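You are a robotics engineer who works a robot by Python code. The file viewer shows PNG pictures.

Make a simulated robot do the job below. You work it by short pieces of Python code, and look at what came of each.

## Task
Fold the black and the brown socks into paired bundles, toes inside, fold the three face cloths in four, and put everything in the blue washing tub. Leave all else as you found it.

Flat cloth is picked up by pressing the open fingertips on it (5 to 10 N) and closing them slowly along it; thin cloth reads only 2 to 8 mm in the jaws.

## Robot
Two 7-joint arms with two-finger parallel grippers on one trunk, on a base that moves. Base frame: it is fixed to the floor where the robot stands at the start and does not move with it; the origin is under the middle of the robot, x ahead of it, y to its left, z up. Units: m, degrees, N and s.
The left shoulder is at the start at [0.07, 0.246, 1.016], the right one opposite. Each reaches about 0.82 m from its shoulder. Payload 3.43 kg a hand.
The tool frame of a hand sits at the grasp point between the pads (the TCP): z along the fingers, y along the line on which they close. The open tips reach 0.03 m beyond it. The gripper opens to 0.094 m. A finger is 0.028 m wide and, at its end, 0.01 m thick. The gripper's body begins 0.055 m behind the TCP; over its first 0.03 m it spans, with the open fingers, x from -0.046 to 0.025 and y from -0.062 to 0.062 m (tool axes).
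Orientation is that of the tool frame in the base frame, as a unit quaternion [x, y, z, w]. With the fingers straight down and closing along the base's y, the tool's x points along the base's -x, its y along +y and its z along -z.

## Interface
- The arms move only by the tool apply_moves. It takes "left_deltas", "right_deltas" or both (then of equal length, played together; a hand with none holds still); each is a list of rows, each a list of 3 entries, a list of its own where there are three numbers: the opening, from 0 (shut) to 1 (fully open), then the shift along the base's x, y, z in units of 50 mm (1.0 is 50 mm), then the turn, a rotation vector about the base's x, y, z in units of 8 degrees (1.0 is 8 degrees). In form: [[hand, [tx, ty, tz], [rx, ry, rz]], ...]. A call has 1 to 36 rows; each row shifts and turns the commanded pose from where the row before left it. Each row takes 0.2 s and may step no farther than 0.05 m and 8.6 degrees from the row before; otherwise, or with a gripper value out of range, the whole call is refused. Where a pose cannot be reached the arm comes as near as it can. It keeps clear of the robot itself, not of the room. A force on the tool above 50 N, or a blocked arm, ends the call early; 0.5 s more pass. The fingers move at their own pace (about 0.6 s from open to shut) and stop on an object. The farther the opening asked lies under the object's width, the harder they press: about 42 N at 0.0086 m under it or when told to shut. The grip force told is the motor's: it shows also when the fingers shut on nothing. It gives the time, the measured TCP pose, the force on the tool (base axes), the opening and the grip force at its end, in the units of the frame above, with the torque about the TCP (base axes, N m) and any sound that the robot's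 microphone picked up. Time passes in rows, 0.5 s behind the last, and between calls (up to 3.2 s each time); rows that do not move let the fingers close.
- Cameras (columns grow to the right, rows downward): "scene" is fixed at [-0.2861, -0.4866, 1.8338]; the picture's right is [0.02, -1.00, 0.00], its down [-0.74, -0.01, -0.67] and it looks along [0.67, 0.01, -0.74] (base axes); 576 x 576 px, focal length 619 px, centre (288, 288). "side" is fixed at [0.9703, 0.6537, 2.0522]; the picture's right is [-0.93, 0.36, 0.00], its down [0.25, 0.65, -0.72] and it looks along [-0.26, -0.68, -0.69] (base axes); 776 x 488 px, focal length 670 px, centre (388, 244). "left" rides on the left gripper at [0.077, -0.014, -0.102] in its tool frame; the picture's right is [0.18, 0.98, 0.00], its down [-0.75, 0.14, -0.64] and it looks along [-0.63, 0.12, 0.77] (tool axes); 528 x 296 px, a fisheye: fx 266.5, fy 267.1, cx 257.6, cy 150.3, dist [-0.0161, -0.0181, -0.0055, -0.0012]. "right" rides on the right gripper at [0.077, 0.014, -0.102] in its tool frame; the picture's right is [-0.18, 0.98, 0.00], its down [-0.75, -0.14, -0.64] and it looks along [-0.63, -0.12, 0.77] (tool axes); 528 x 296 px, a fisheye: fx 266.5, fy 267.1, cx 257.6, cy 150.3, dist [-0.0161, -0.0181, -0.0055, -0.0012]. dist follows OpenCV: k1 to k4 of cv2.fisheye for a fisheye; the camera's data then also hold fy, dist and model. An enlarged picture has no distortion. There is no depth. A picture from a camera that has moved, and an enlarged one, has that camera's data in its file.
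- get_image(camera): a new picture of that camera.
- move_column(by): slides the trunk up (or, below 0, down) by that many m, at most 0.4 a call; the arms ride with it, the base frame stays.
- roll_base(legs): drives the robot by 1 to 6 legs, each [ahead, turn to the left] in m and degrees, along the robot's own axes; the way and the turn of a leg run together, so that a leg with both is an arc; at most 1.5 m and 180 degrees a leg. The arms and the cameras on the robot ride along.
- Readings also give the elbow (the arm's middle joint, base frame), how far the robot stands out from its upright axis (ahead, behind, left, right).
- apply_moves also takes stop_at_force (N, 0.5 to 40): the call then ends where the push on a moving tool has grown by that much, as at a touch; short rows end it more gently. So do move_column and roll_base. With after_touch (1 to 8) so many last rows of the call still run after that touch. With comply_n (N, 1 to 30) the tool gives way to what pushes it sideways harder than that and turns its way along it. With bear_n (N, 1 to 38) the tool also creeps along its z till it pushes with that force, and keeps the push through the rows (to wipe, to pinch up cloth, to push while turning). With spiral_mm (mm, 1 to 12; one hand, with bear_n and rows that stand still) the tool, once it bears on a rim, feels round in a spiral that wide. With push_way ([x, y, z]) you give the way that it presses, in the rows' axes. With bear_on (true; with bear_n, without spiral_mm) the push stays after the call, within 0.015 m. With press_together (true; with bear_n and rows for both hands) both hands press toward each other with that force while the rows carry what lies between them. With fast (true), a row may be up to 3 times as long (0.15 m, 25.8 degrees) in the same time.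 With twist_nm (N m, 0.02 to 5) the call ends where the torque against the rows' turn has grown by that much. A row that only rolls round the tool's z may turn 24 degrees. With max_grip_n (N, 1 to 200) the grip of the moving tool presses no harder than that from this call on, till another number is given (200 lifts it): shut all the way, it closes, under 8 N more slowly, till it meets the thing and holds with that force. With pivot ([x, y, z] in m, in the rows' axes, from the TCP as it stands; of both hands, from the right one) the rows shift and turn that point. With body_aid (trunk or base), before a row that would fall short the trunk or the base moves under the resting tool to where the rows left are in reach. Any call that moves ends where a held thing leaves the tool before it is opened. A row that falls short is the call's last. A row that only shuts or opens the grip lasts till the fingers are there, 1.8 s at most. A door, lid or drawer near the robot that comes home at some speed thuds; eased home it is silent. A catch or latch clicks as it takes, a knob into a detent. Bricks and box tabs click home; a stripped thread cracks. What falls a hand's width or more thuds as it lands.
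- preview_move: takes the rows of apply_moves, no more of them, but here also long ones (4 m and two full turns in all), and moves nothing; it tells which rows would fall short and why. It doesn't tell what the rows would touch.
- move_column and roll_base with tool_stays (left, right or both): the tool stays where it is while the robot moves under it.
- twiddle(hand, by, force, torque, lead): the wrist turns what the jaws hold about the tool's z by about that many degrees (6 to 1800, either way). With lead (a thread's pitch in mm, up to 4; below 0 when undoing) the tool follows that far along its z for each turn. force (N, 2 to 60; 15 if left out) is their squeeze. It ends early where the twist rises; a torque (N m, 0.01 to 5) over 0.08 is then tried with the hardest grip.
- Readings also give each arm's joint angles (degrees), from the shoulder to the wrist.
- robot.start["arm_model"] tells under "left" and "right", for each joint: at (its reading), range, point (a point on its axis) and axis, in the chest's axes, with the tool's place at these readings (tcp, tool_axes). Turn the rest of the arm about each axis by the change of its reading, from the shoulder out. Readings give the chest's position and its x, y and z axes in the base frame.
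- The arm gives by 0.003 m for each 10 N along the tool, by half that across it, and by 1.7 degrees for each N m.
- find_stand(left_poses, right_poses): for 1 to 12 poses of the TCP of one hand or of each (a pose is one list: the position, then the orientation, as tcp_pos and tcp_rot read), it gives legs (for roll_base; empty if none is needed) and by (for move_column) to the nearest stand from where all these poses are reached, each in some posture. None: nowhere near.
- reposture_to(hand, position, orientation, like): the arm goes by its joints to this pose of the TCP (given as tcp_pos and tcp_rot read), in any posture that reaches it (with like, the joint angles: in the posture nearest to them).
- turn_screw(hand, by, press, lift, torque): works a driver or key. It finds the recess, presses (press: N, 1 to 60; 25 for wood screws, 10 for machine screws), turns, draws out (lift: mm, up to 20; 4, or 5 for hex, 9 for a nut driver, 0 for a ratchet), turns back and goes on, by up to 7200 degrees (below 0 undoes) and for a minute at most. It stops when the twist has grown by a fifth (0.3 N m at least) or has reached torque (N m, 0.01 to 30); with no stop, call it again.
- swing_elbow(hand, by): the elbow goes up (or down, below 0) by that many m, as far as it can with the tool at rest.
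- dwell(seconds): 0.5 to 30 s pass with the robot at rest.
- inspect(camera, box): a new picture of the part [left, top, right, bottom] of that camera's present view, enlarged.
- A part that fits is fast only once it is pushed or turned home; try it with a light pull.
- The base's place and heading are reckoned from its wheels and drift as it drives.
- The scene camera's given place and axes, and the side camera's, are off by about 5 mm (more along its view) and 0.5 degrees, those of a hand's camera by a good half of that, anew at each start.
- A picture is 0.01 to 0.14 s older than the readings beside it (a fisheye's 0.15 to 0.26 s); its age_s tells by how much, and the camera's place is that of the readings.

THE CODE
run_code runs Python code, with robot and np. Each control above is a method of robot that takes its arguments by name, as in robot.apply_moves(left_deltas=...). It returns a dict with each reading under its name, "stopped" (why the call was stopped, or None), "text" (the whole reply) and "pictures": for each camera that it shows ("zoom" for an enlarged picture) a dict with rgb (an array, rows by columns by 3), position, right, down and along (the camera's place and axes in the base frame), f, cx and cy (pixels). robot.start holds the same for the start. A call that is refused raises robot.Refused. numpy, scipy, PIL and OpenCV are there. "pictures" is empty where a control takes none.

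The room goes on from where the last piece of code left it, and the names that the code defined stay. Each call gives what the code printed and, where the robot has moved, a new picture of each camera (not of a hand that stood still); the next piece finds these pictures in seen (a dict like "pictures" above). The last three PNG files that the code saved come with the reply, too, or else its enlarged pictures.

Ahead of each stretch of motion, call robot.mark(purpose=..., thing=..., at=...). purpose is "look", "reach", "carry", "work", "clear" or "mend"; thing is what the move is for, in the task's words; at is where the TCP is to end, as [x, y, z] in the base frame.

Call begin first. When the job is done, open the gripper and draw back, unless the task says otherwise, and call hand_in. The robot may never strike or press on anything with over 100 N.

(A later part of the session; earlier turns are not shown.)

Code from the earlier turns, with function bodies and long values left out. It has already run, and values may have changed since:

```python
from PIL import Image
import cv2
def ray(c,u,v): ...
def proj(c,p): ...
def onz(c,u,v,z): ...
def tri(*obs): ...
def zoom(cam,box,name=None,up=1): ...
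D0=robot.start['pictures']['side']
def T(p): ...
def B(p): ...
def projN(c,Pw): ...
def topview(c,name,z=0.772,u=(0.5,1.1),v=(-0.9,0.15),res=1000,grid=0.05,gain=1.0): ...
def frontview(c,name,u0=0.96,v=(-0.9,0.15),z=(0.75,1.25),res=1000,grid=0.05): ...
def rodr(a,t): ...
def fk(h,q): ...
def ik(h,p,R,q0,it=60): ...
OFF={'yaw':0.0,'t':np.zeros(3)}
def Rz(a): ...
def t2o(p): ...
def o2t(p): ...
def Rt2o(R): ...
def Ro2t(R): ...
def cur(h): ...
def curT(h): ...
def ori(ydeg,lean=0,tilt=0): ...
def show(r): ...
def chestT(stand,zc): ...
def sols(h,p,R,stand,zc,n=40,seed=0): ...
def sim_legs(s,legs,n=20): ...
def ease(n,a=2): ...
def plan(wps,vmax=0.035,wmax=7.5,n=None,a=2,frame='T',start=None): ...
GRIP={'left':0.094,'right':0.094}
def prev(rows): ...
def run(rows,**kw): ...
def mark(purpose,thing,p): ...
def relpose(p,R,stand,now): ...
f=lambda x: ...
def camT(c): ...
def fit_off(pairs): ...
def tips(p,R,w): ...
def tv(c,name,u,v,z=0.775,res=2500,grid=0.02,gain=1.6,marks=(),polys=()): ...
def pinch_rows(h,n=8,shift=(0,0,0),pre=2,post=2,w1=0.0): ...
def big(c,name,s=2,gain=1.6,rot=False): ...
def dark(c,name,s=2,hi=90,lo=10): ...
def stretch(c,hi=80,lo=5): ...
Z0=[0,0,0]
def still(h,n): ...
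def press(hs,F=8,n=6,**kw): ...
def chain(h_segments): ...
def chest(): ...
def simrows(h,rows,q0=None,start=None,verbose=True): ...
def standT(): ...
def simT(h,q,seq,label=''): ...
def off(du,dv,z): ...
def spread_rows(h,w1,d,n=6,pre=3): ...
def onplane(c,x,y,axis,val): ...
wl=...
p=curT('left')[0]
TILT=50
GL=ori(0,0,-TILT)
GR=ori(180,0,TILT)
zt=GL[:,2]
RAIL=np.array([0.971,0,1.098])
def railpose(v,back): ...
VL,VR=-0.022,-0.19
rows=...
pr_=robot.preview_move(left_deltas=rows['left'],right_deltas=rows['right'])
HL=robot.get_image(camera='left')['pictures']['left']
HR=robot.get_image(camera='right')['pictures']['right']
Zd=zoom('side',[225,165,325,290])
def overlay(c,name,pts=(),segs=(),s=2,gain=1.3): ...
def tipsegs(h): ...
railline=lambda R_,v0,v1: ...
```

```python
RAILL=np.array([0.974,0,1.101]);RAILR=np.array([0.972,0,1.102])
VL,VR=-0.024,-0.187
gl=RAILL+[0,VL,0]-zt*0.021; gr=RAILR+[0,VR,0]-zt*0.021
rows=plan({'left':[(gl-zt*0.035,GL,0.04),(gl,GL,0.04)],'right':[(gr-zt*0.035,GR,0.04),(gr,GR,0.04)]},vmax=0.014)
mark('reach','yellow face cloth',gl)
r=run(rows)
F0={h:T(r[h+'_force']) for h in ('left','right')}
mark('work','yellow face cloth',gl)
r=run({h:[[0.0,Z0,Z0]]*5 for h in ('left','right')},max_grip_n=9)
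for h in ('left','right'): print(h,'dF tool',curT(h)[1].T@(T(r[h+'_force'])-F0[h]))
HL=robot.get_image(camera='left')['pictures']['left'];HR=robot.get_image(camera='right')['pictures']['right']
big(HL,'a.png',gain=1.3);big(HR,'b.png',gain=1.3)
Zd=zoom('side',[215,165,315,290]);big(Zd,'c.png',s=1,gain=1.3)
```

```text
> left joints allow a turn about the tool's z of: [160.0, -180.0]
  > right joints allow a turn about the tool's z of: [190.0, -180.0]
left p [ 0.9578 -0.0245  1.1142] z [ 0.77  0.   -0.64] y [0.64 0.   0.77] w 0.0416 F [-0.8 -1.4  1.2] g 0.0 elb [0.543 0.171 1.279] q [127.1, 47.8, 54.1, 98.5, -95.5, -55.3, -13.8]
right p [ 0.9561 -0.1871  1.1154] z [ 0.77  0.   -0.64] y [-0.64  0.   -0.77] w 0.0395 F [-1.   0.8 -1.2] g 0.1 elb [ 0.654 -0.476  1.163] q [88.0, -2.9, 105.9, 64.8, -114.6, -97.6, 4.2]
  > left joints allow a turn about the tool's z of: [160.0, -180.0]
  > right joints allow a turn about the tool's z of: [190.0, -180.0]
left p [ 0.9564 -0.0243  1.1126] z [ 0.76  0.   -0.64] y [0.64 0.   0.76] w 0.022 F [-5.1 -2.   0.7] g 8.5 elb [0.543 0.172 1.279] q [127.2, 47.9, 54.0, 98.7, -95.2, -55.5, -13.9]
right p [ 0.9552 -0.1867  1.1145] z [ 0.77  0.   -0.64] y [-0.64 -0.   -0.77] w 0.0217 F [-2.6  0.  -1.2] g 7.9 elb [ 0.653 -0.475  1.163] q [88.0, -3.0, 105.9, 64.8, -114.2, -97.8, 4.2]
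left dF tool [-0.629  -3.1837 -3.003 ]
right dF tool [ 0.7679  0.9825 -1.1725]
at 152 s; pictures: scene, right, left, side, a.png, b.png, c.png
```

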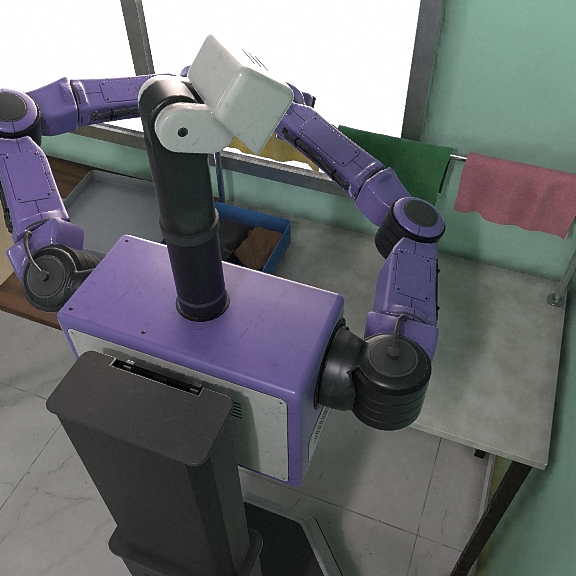

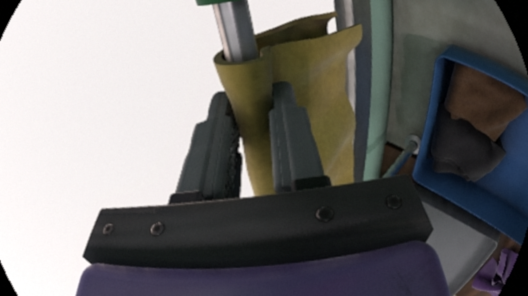

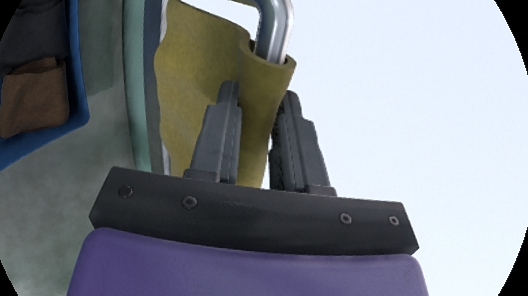

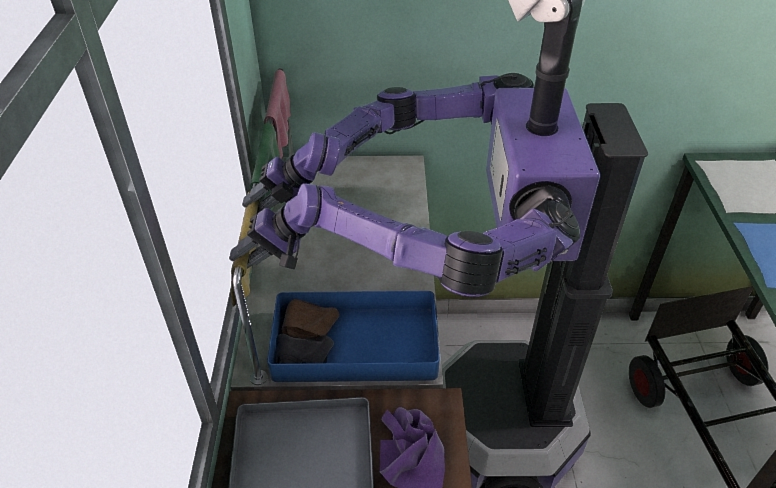

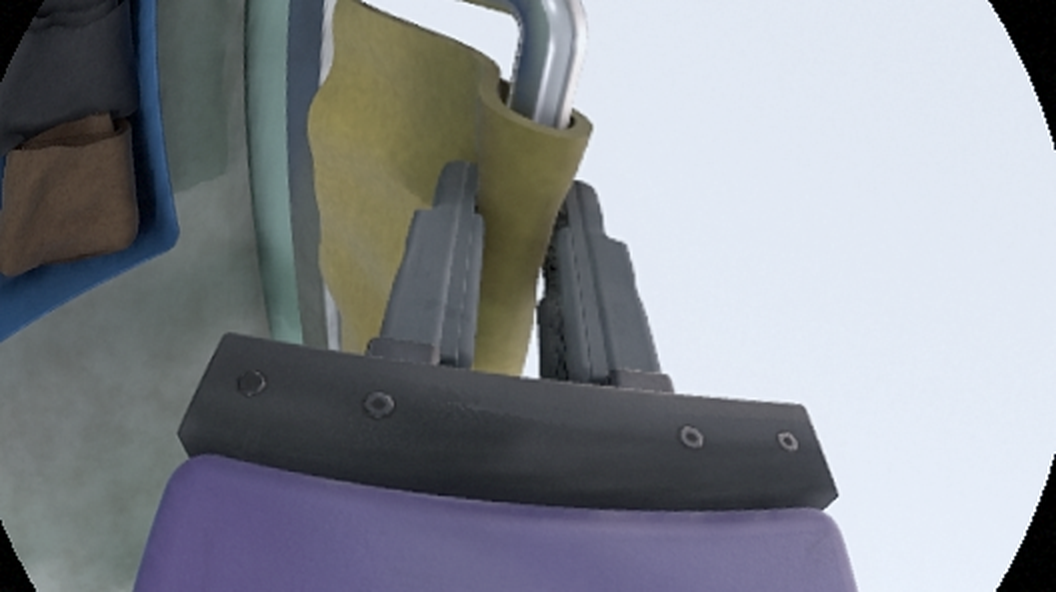

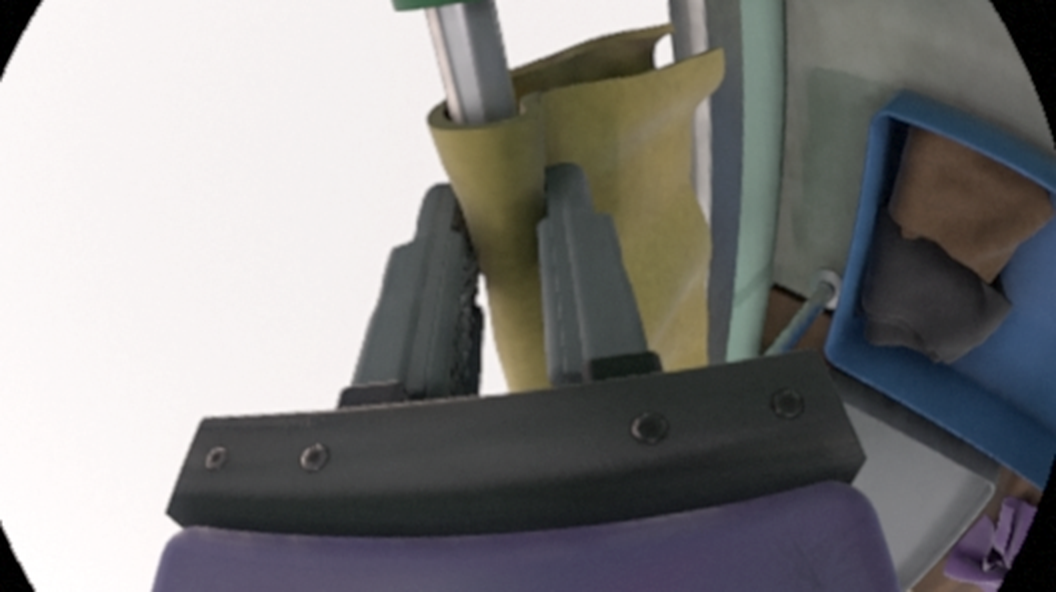

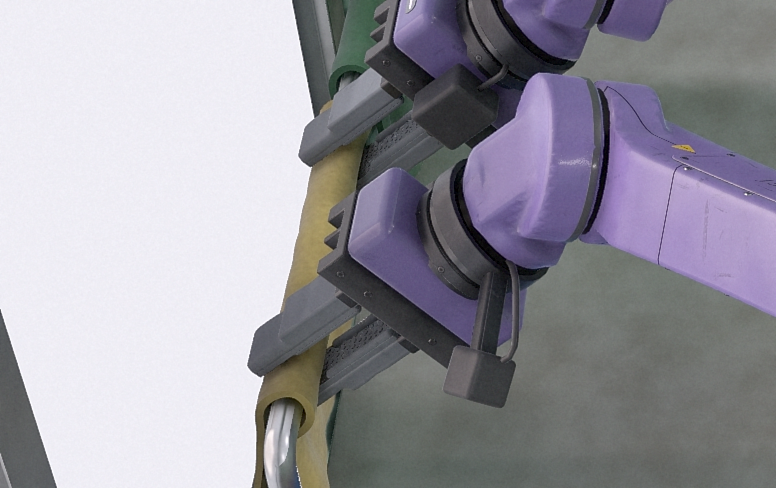

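```python
def D(vec): return (Rz(OFF['yaw'])@B(vec)/0.05).tolist()
yt=GL[:,1]
def pull_rows(dy):
    rows=[[0.0,D(yt*dy-zt*0.001),Z0]]+[[0.0,D(-zt*0.002),Z0] for _ in range(10)]+[[0.0,D(-zt*0.004),Z0] for _ in range(3)]
    return rows
mark('work','yellow face cloth',gl-zt*0.033)
r=run({'left':pull_rows(-0.003),'right':pull_rows(-0.0017)},max_grip_n=9)
HL=robot.get_image(camera='left')['pictures']['left'];HR=robot.get_image(camera='right')['pictures']['right']
big(HL,'a.png',gain=1.3);big(HR,'b.png',gain=1.3)
Zd=zoom('side',[215,165,315,290]);big(Zd,'c.png',s=1,gain=1.3)
```

```text
> left joints allow a turn about the tool's z of: [160.0, -180.0]
  > right joints allow a turn about the tool's z of: [180.0, -180.0]
left p [ 0.9311 -0.0243  1.1333] z [ 0.77  0.   -0.64] y [0.64 0.   0.77] w 0.007 F [-0.1 -1.3  0. ] g 9.2 elb [0.523 0.184 1.286] q [132.0, 51.2, 53.5, 104.4, -93.4, -59.2, -12.3]
right p [ 0.9301 -0.1874  1.1351] z [ 0.77  0.01 -0.64] y [-0.64 -0.   -0.77] w 0.0053 F [-0.6  1.5 -1.3] g 27.2 elb [ 0.655 -0.485  1.166] q [88.4, -1.2, 107.8, 71.6, -111.0, -105.0, 8.8]
at 157 s; pictures: scene, right, left, side, a.png, b.png, c.png
```

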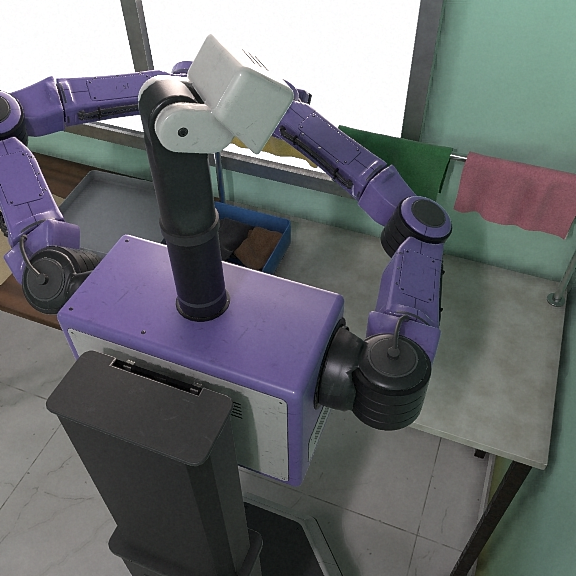

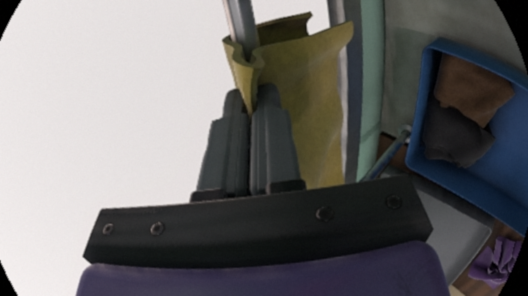

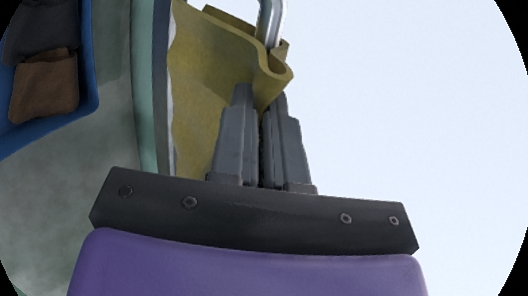

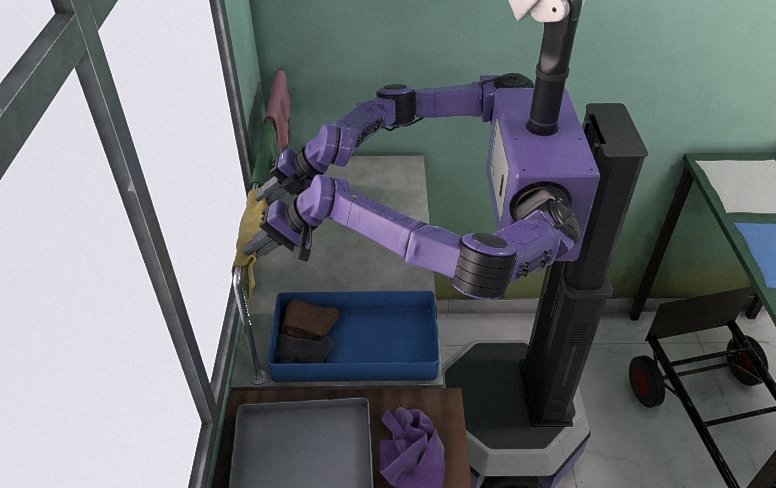

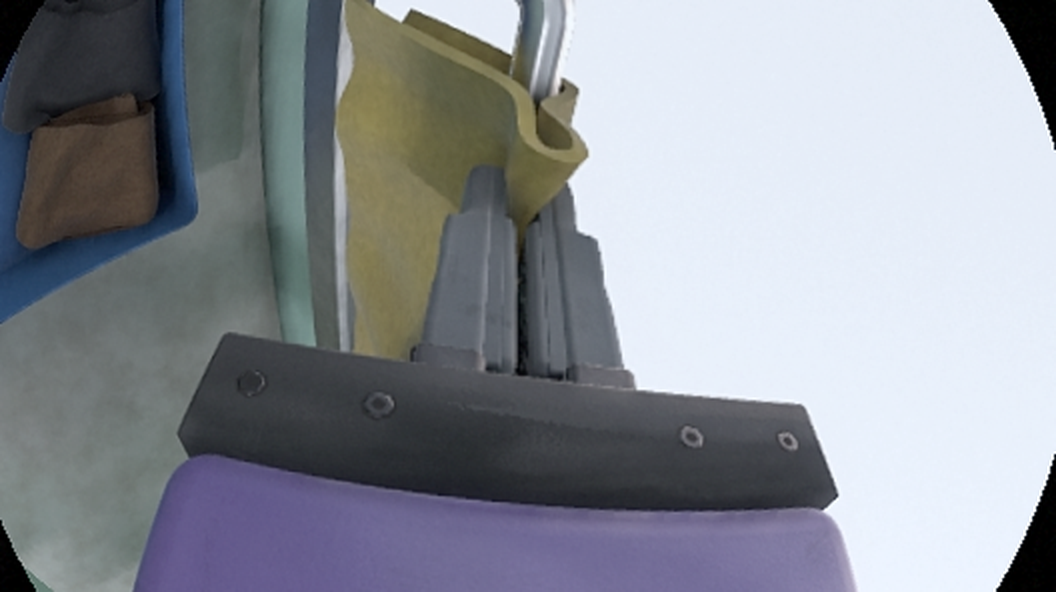

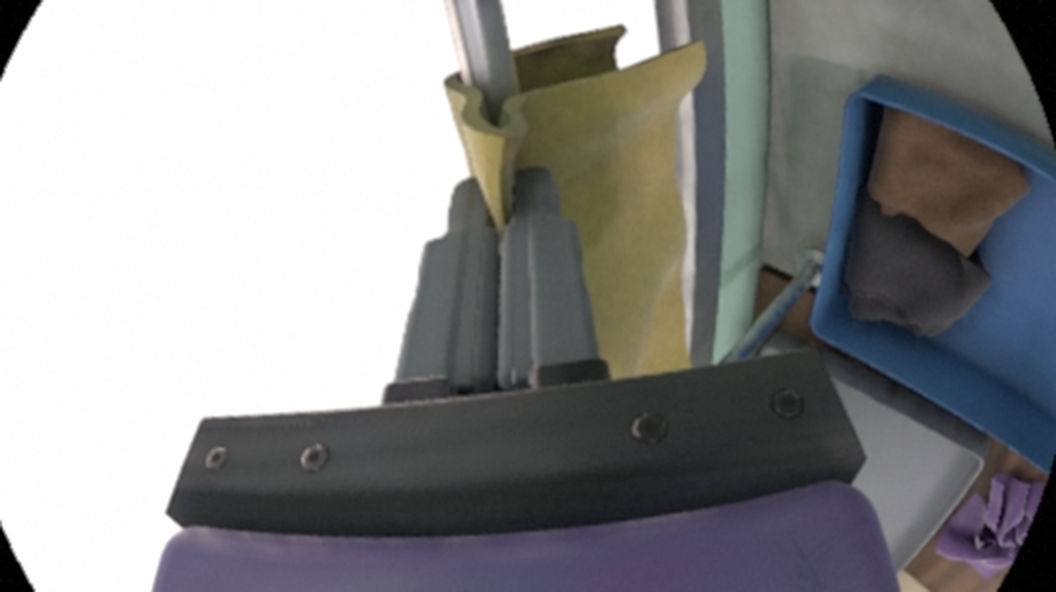

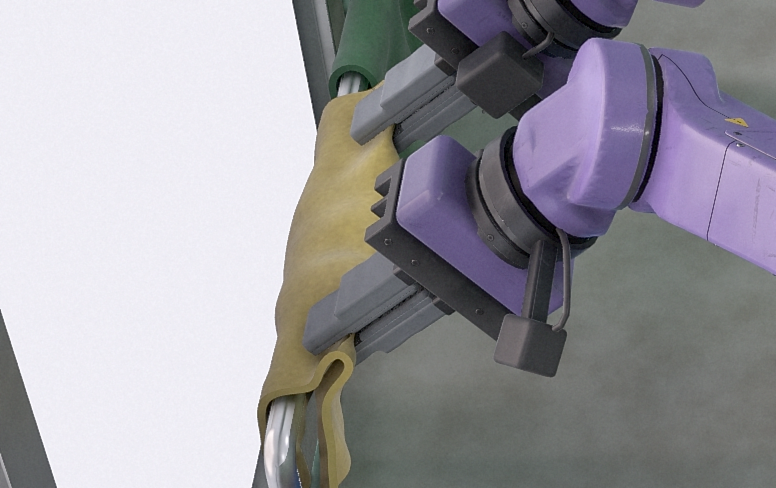

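```python
def two(path,vl,vr,TL=None):
    wl=[];wr=[]
    for u_,dv,z_,tl in path:
        wl.append(((u_,vl+dv,z_),ori(0,0,-tl),0)); wr.append(((u_,vr+dv,z_),ori(180,0,tl),0))
    return {'left':wl,'right':wr}
DV=-0.355-(VL+VR)/2
rows=plan(two([(0.905,0,1.185,50),(0.865,-0.02,1.235,50),(0.84,DV*0.55,1.17,48),(0.835,DV*0.95,1.04,45),(0.835,DV,0.965,45)],VL,VR),vmax=0.024)
simrows('left',rows['left']);simrows('right',rows['right'])
pr_=robot.preview_move(left_deltas=rows['left'],right_deltas=rows['right']); print(len(rows['left']),pr_['text']); assert 'every row' in pr_['text']
mark('carry','yellow face cloth',(0.70,VL+DV,0.82))
r=run(rows,max_grip_n=25); print(r['stands out'])
HL=robot.get_image(camera='left')['pictures']['left'];HR=robot.get_image(camera='right')['pictures']['right']
big(HL,'a.png',gain=1.3);big(HR,'b.png',gain=1.3)
Zd=zoom('side',[250,160,410,300]);big(Zd,'c.png',s=1,gain=1.3)
```

```text
left elbow min [ 0.482 -0.011  1.287] max [0.624 0.192 1.355] end [ 0.624 -0.011  1.294] q [ 120.    8.   51.  107. -102.  -68.   42.] err 0.0002
right elbow min [ 0.54  -0.729  1.062] max [ 0.655 -0.482  1.208] end [ 0.54  -0.729  1.062] q [  56.   51.  114.  123. -122.  -95.    6.] err 0.0002
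23 every row is in reach
  > left joints allow a turn about the tool's z of: [220.0, -140.0]
  > right joints allow a turn about the tool's z of: [180.0, -190.0]
left p [ 0.8346 -0.2736  0.9653] z [ 0.71 -0.   -0.71] y [ 0.71 -0.    0.71] w 0.0056 F [-0.3 -1.2  0.4] g 26.0 elb [ 0.625 -0.008  1.291] q [119.2, 8.4, 51.9, 106.7, -102.1, -68.4, 41.0]
right p [ 0.8343 -0.4365  0.9654] z [ 0.71 -0.01 -0.71] y [-0.71 -0.   -0.71] w 0.0053 F [-1.4  0.4 -1.4] g 22.4 elb [ 0.54  -0.728  1.06 ] q [55.0, 51.0, 115.0, 123.3, -121.9, -96.0, 5.7]
[0.57, 0.27, 0.33, 0.53]
at 163 s; pictures: scene, right, left, side, a.png, b.png, c.png
```

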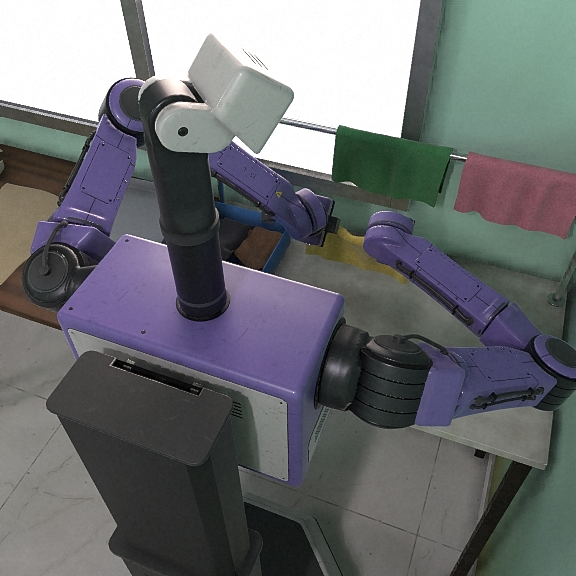

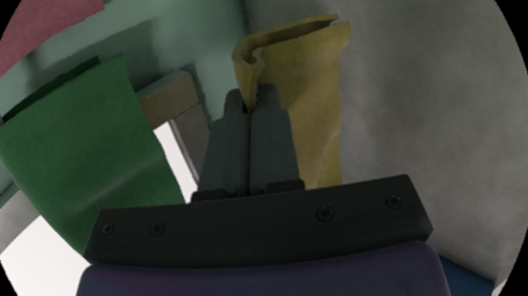

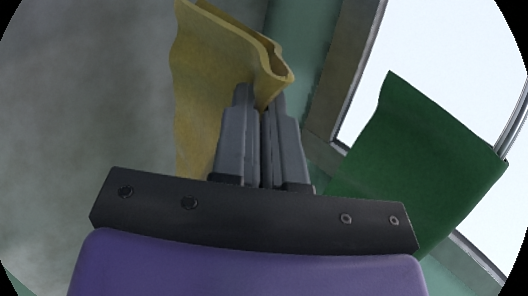

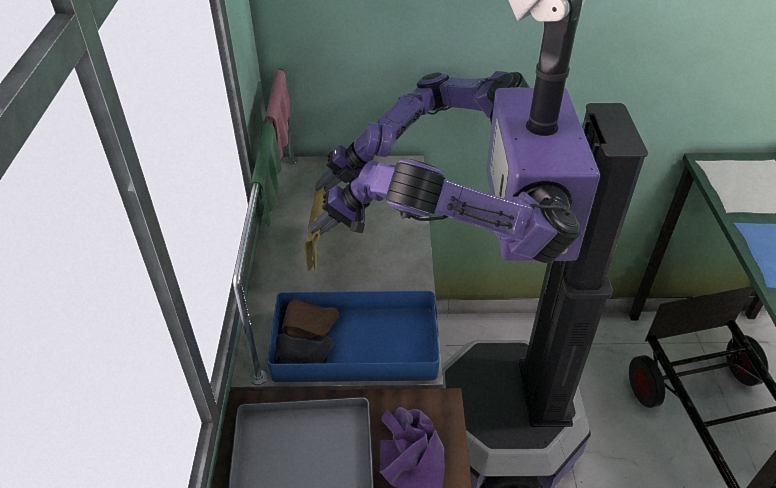

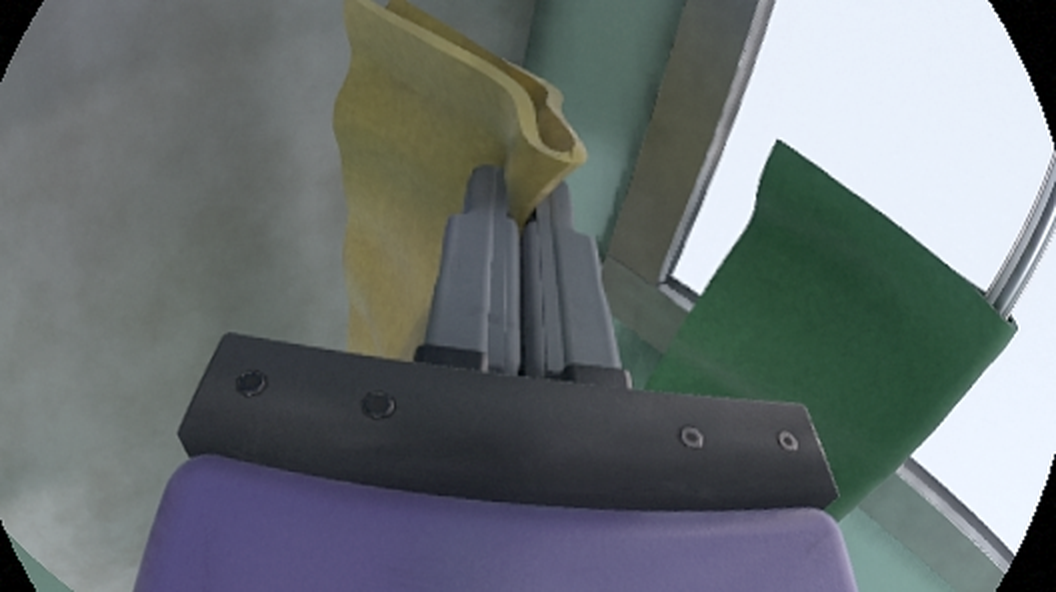

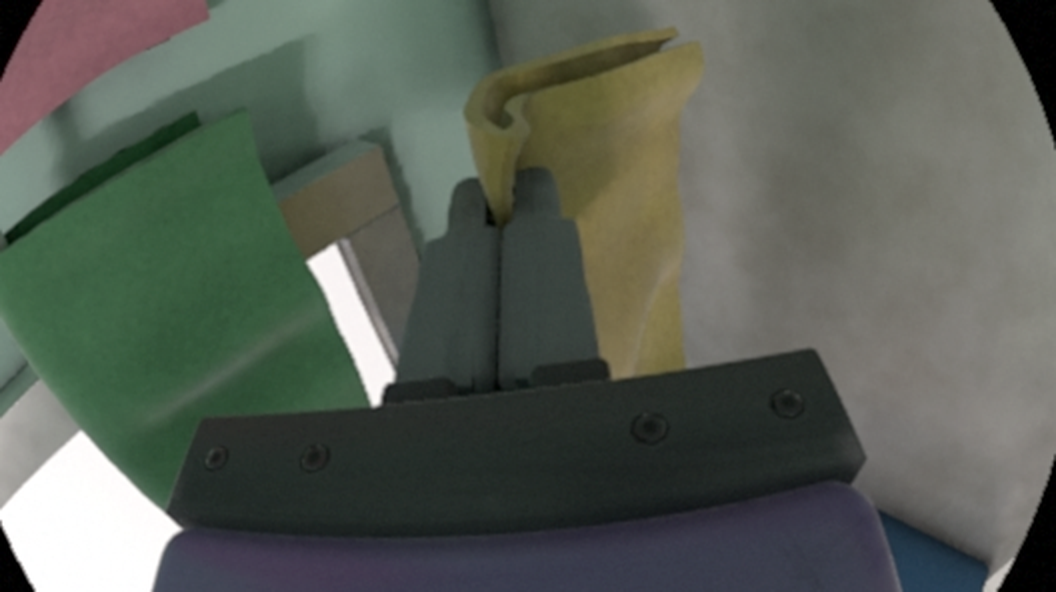

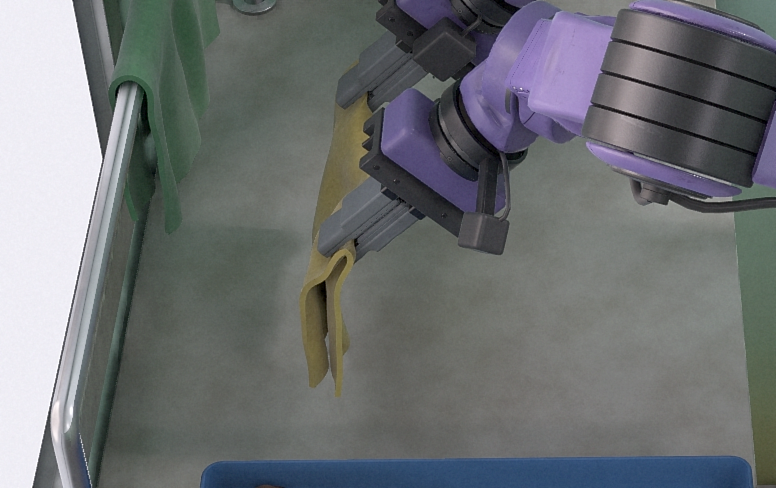

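```python
print('front hem',onplane(Zd,338,396,1,-0.234),'back hem',onplane(Zd,314,387,1,-0.234),'apex',onplane(Zd,346,249,1,-0.234))
print('R front',onplane(camT(HR),703/2,44/2,1,-0.471),'R back',onplane(camT(HR),675/2,30/2,1,-0.471))
print('tip',curT('left')[0]+curT('left')[1][:,2]*0.03)
LAY=[(0.83,DV,0.935,45),(0.812,DV,0.915,45),(0.77,DV,0.872,47),(0.735,DV,0.838,50),(0.712,DV,0.821,52)]
rows=plan(two(LAY,VL,VR),vmax=0.014)
simrows('left',rows['left']);simrows('right',rows['right']);
```

```text
front hem [ 0.8547 -0.234   0.8209] back hem [ 0.8714 -0.234   0.8306] apex [ 0.8384 -0.234   0.9664]
R front [ 0.8346 -0.471   0.8681] R back [ 0.8542 -0.471   0.8524]
tip [ 0.8558 -0.2737  0.944 ]
left elbow min [ 0.627 -0.08   1.199] max [ 0.648 -0.009  1.288] end [ 0.648 -0.08   1.199] q [ 101.   -7.   41.  115. -118.  -93.   84.] err 0.0002
right elbow min [ 0.475 -0.749  1.021] max [ 0.539 -0.728  1.058] end [ 0.505 -0.748  1.05 ] q [  52.   57.   79.  132. -163.  -90.   35.] err 0.0043
at 163 s; pictures: none, as the robot has not moved
```

```python
Zw=zoom('side',[430,270,650,340]); big(Zw,'a.png',s=1,gain=1.5)
Zw2=zoom('scene',[440,400,576,576]); big(Zw2,'b.png',s=1,gain=1.5)
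print([T(onz(D0,x,y,0))[:2] for x,y in [(450,313),(500,312),(620,311)]])
for name,LAY in {'t40':[(0.835,DV,0.935,42),(0.82,DV,0.917,40),(0.78,DV,0.875,38),(0.745,DV,0.84,38),(0.722,DV,0.823,38)],
 'far':[(0.86,DV,0.935,45),(0.845,DV,0.917,45),(0.803,DV,0.875,44),(0.768,DV,0.84,43),(0.745,DV,0.823,42)],
 'farleft':[(0.86,DV+0.015,0.935,45),(0.845,DV+0.015,0.917,43),(0.803,DV+0.015,0.875,41),(0.768,DV+0.015,0.84,40),(0.745,DV+0.015,0.823,40)]}.items():
    rows=plan(two(LAY,VL,VR),vmax=0.014); print(name); simrows('right',rows['right'])
```

```text
[array([ 0.416 , -0.7977]), array([ 0.2152, -0.8005]), array([-0.267, -0.8  ])]
t40
right elbow min [ 0.485 -0.746  1.025] max [ 0.54  -0.726  1.058] end [ 0.485 -0.746  1.025] q [  38.   57.  103.  130. -142.  -89.   16.] err 0.0001
far
right elbow min [ 0.489 -0.741  1.021] max [ 0.545 -0.719  1.058] end [ 0.489 -0.741  1.021] q [  38.   55.  104.  127. -147.  -86.   15.] err 0.0001
farleft
right elbow min [ 0.5   -0.73   1.015] max [ 0.553 -0.709  1.057] end [ 0.5   -0.73   1.015] q [  40.   52.  103.  126. -143.  -89.   15.] err 0.0001
at 163 s; pictures: a.png, b.png
```

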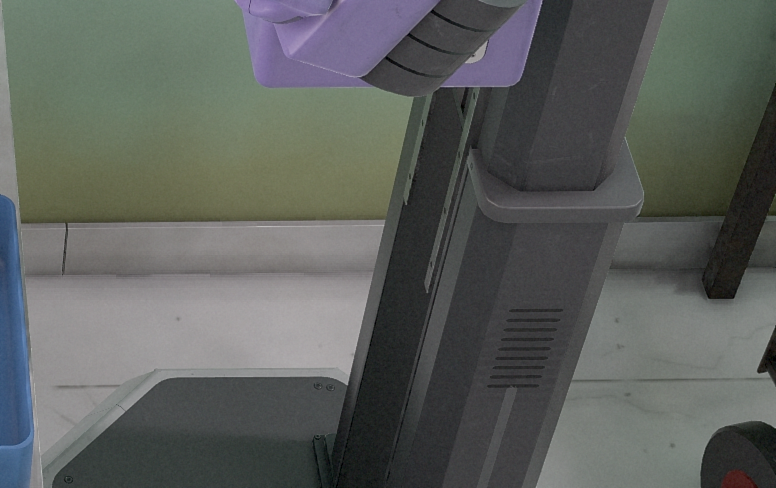

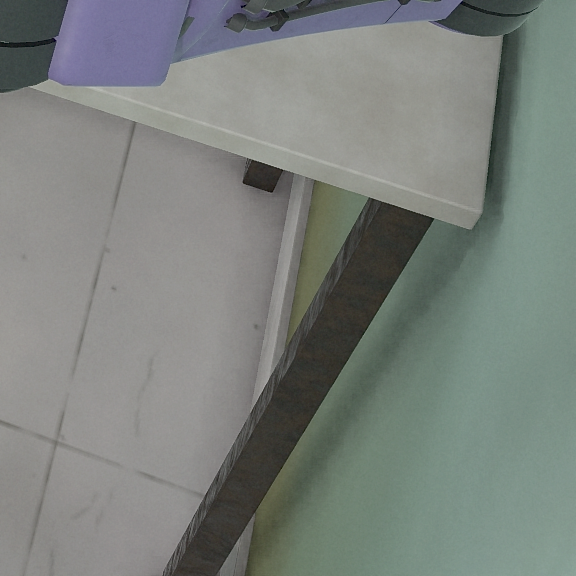

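```python
print('skirting bottom',[T(onz(Zw2,x,y,0))[:2] for x,y in [(293,175),(255,400)]],[T(onz(Zw,x,y,0))[:2] for x,y in [(100,274),(350,272)]])
print('skirting top',[T(onz(Zw2,x,y,0.08))[:2] for x,y in [(315,180),(283,360)]],[T(onz(Zw,x,y,0.08))[:2] for x,y in [(100,221),(350,219)]])
DV2=-0.312-(VL+VR)/2
LAY=[(0.845,DV2-0.008,0.948,44),(0.842,DV2,0.928,43),(0.825,DV2,0.911,42),(0.785,DV2,0.872,41),(0.75,DV2,0.838,40),(0.728,DV2,0.822,40)]
rows=plan(two(LAY,VL,VR),vmax=0.014); simrows('right',rows['right']); simrows('left',rows['left'])
pr_=robot.preview_move(left_deltas=rows['left'],right_deltas=rows['right']); print(len(rows['left']),pr_['text']); assert 'every row' in pr_['text']
mark('work','yellow face cloth',(0.728,VL+DV2,0.822))
r=run(rows); print(r['stands out'])
HL=robot.get_image(camera='left')['pictures']['left'];HR=robot.get_image(camera='right')['pictures']['right']
big(HL,'a.png',gain=1.3);big(HR,'b.png',gain=1.3)
Zd=zoom('side',[270,180,430,305]);big(Zd,'c.png',s=1,gain=1.3)
```

```text
skirting bottom [array([ 1.0095, -0.8212]), array([ 0.7726, -0.8238])] [array([ 0.3828, -0.7946]), array([ 0.099 , -0.7942])]
skirting top [array([ 0.9634, -0.8297]), array([ 0.779 , -0.8291])] [array([ 0.3878, -0.8036]), array([ 0.1091, -0.8032])]
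right elbow min [ 0.51  -0.724  1.002] max [ 0.562 -0.692  1.058] end [ 0.51  -0.713  1.002] q [  40.   47.  101.  127. -143.  -96.   20.] err 0.0001
left elbow min [ 0.625 -0.007  1.214] max [0.65  0.021 1.291] end [ 0.65  -0.007  1.214] q [ 104.    8.   42.  118. -120.  -77.   66.] err 0.0001
18 every row is in reach
  > left joints allow a turn about the tool's z of: [120.0, -180.0]
  > right joints allow a turn about the tool's z of: [190.0, -270.0]
left p [ 0.728  -0.2303  0.8222] z [ 0.64  0.   -0.77] y [0.77 0.   0.64] w 0.0056 F [-0.9 -0.8  0.5] g 25.7 elb [ 0.65  -0.01   1.217] q [104.5, 7.3, 42.0, 118.3, -119.7, -76.9, 66.2]
right p [ 0.7286 -0.3933  0.8219] z [ 0.64  0.01 -0.77] y [-0.77  0.   -0.64] w 0.0053 F [-0.3  1.3 -1.7] g 22.4 elb [ 0.511 -0.714  1.004] q [40.5, 47.7, 100.1, 126.5, -143.3, -94.9, 20.6]
[0.46, 0.27, 0.34, 0.51]
at 167 s; pictures: scene, right, left, side, a.png, b.png, c.png
```

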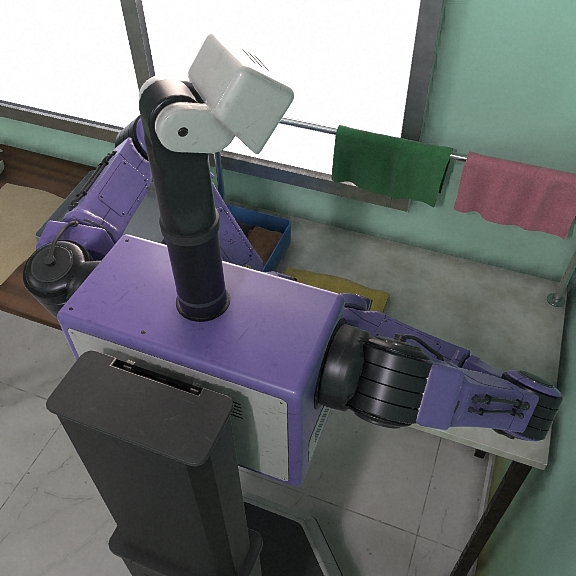

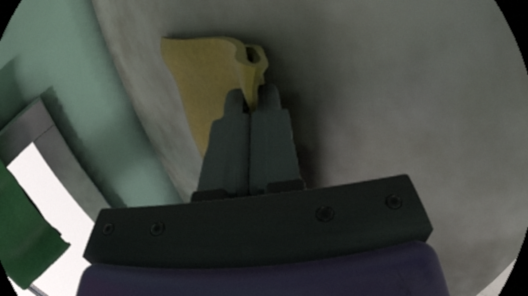

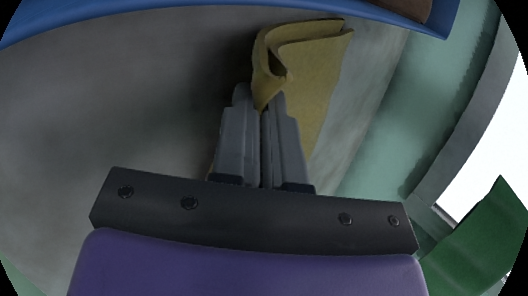

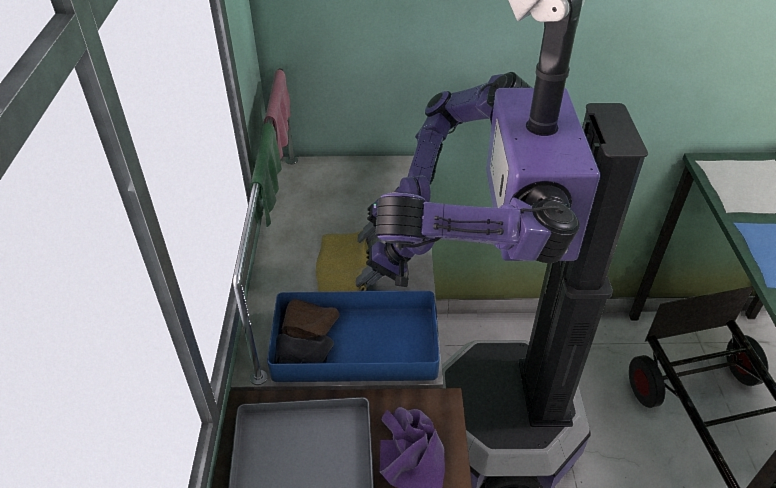

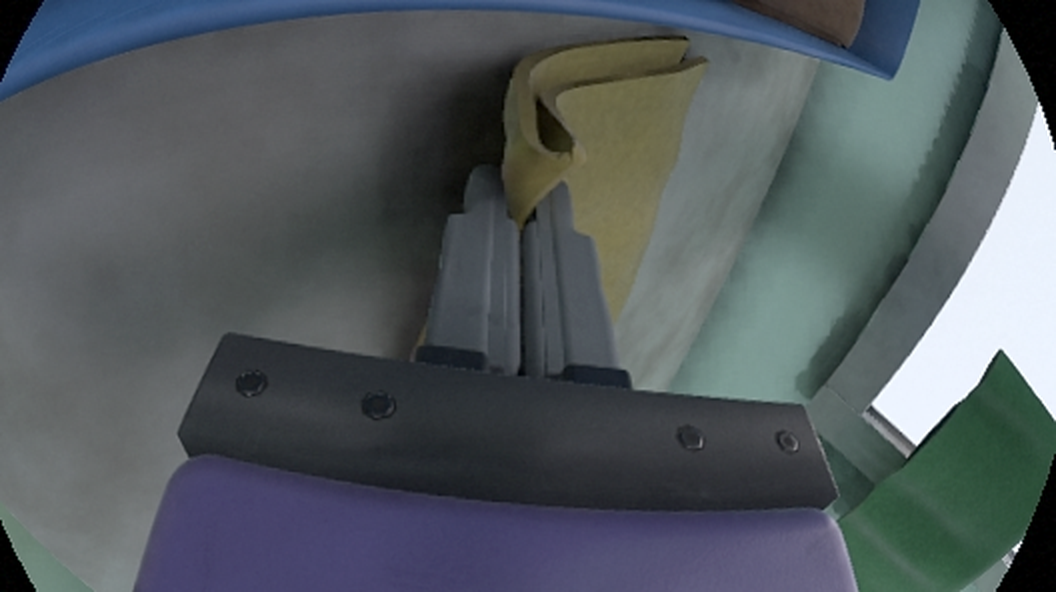

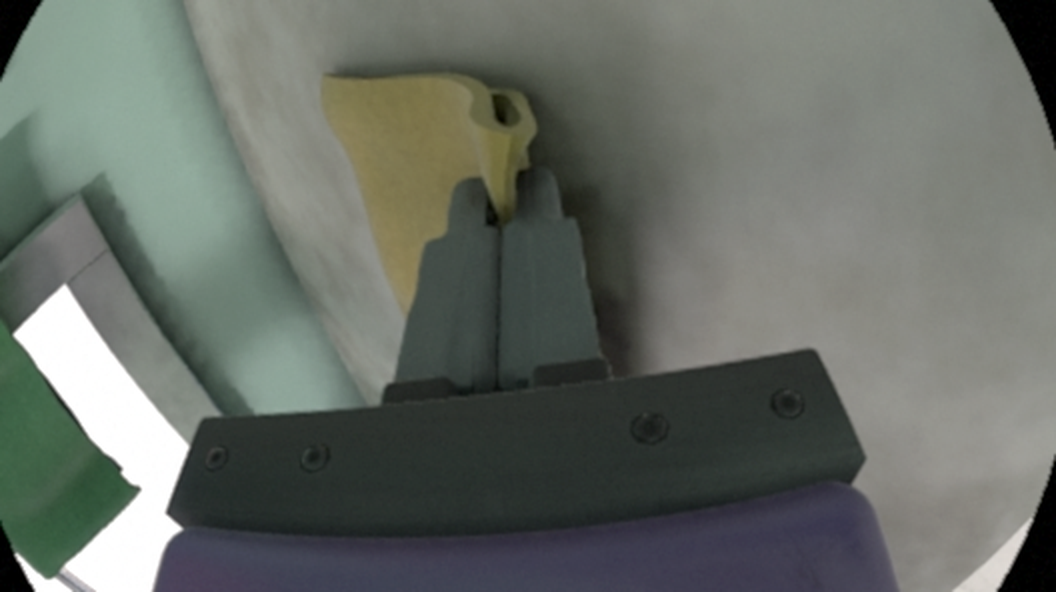

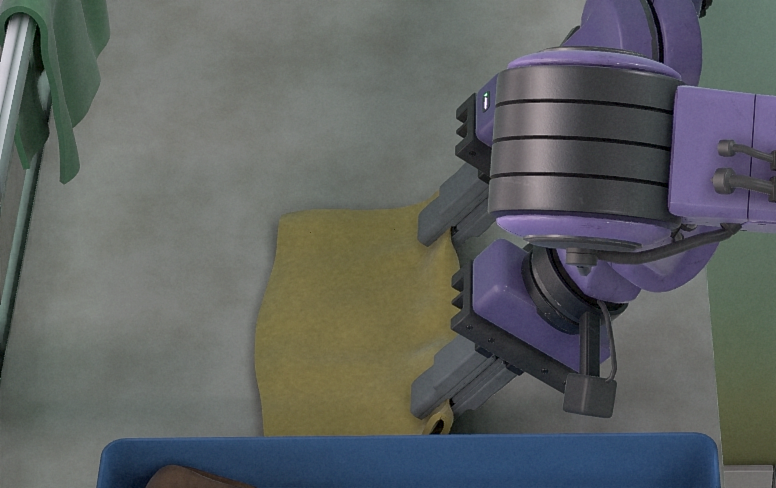

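```python
def release_and_go(vc,right_end,open_l=0.062,zh=0.87,uc=0.785):
    pl,Rl,_=curT('left');pr,Rr,_=curT('right'); z_=Rl[:,2]; y_=Rl[:,1]
    GRIP.update(left=0.005,right=0.005)
    segs=[({'left':[(pl+y_*0.006,None,0.026)],'right':[(pr+y_*0.006,None,0.026)]},dict(n=3,a=0)),
          ({'left':[(pl+y_*0.006-z_*0.03,None,0.03),((0.715,pl[1]-0.02,0.895),ori(30,0,-22),0.045),((0.755,vc+0.025,0.895),ori(65,0,-6),open_l),((uc,vc,zh),ori(90),open_l)],
            'right':[(pr+y_*0.006-z_*0.03,None,0.03),((0.755,pr[1]-0.035,0.93),ori(180,0,38),0.04),((0.83,(pr[1]+right_end[1])/2-0.02,1.06),ori(180,0,44),0.044),(right_end,GR,0.044)]},dict(vmax=0.036,wmax=8))]
    return chain(segs)
rend=RAIL+[0,-0.47,0.003]-zt*0.12
rows=release_and_go(-0.312,rend)
ol=simrows('left',rows['left']);o_r=simrows('right',rows['right'])
print([round(float(o[1][1]),3) for o in o_r]); print([round(float(np.linalg.norm(a_[2]-b_[2])),2) for a_,b_ in zip(ol,o_r)])
```

```text
left elbow min [ 0.637 -0.043  1.209] max [ 0.651 -0.003  1.263] end [ 0.651 -0.043  1.209] q [102.   2.  58.  79. -50. -73.  89.] err 0.0001
right elbow min [ 0.51  -0.743  1.004] max [ 0.579 -0.714  1.131] end [ 0.579 -0.716  1.131] q [  76.   47.  129.  113.  -95. -112.   -3.] err 0.0002
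[-0.714, -0.714, -0.714, -0.717, -0.72, -0.723, -0.729, -0.735, -0.74, -0.742, -0.743, -0.742, -0.739, -0.735, -0.732, -0.728, -0.722, -0.718, -0.716]
[0.16, 0.16, 0.16, 0.16, 0.16, 0.15, 0.15, 0.15, 0.14, 0.15, 0.15, 0.16, 0.17, 0.19, 0.2, 0.23, 0.26, 0.28, 0.29]
at 167 s; pictures: none, as the robot has not moved
```

```python
def release_and_go(vc,right_end,open_l=0.062,zh=0.87,uc=0.785):
    pl,Rl,_=curT('left');pr,Rr,_=curT('right'); z_=Rl[:,2]; y_=Rl[:,1]
    GRIP.update(left=0.005,right=0.005)
    segs=[({'left':[(pl+y_*0.006,None,0.026)],'right':[(pr+y_*0.006,None,0.026)]},dict(n=3,a=0)),
          ({'left':[(pl+y_*0.006-z_*0.03,None,0.03),((0.715,pl[1]-0.005,0.89),ori(28,0,-24),0.045),((0.75,vc+0.045,0.90),ori(62,0,-8),open_l),((uc,vc,zh),ori(90),open_l)],
            'right':[(pr+y_*0.006-z_*0.03,None,0.03),((0.79,pr[1]-0.018,0.925),ori(180,0,26),0.04),((0.86,pr[1]-0.04,1.06),ori(180,0,32),0.044),(right_end,ori(180,0,42),0.044)]},dict(vmax=0.036,wmax=8))]
    return chain(segs)
rend=np.array([0.895,-0.457,1.185])
rows=release_and_go(-0.312,rend)
ol=simrows('left',rows['left']);o_r=simrows('right',rows['right'])
print([round(float(o[1][1]),3) for o in o_r]); dw=[round(float(np.linalg.norm(a_[2]-b_[2])),2) for a_,b_ in zip(ol,o_r)]; print(dw)
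assert min(o[1][1] for o in o_r)>-0.728 and min(dw)>=0.14
pr_=robot.preview_move(left_deltas=rows['left'],right_deltas=rows['right']); print(len(rows['left']),pr_['text']); assert 'every row' in pr_['text']
mark('reach','yellow face cloth',(0.785,-0.312,0.818))
r=run(rows); print(r['stands out'])
HL=robot.get_image(camera='left')['pictures']['left']
tv(HL,'a.png',(0.66,0.92),(-0.47,-0.15),z=0.788,res=2200,gain=1.3,polys=tips(*curT('left')))
Zd=zoom('side',[270,180,430,305]);big(Zd,'c.png',s=1,gain=1.3)
```

```text
left elbow min [ 0.637 -0.043  1.21 ] max [0.651 0.    1.262] end [ 0.651 -0.043  1.21 ] q [102.   2.  57.  79. -50. -73.  89.] err 0.0002
right elbow min [ 0.51  -0.72   1.004] max [ 0.604 -0.686  1.143] end [ 0.604 -0.686  1.143] q [  80.   40.  129.  103.  -86. -121.   -2.] err 0.0002
[-0.714, -0.714, -0.714, -0.717, -0.72, -0.719, -0.717, -0.713, -0.708, -0.706, -0.704, -0.701, -0.698, -0.695, -0.694, -0.692, -0.689, -0.687, -0.686]
[0.16, 0.16, 0.16, 0.16, 0.16, 0.15, 0.15, 0.15, 0.15, 0.16, 0.16, 0.17, 0.18, 0.19, 0.21, 0.24, 0.27, 0.29, 0.3]
19 every row is in reach
  > left joints allow a turn about the tool's z of: [270.0, -110.0]
  > right joints allow a turn about the tool's z of: [170.0, -170.0]
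left p [ 0.7853 -0.3123  0.8694] z [-0.  0. -1.] y [-0.  1.  0.] w 0.0616 F [-0.2 -0.6  0.4] g 0.0 elb [ 0.651 -0.042  1.208] q [101.7, 1.8, 57.7, 79.3, -50.3, -73.0, 89.3]
right p [ 0.8943 -0.4571  1.1851] z [ 0.67  0.   -0.75] y [-0.75 -0.   -0.67] w 0.0423 F [-0.1  1.  -0.8] g 0.0 elb [ 0.598 -0.696  1.162] q [85.3, 42.2, 122.4, 102.7, -83.8, -116.0, -1.9]
[0.64, 0.27, 0.31, 0.5]
at 171 s; pictures: scene, right, left, side, a.png, c.png
```

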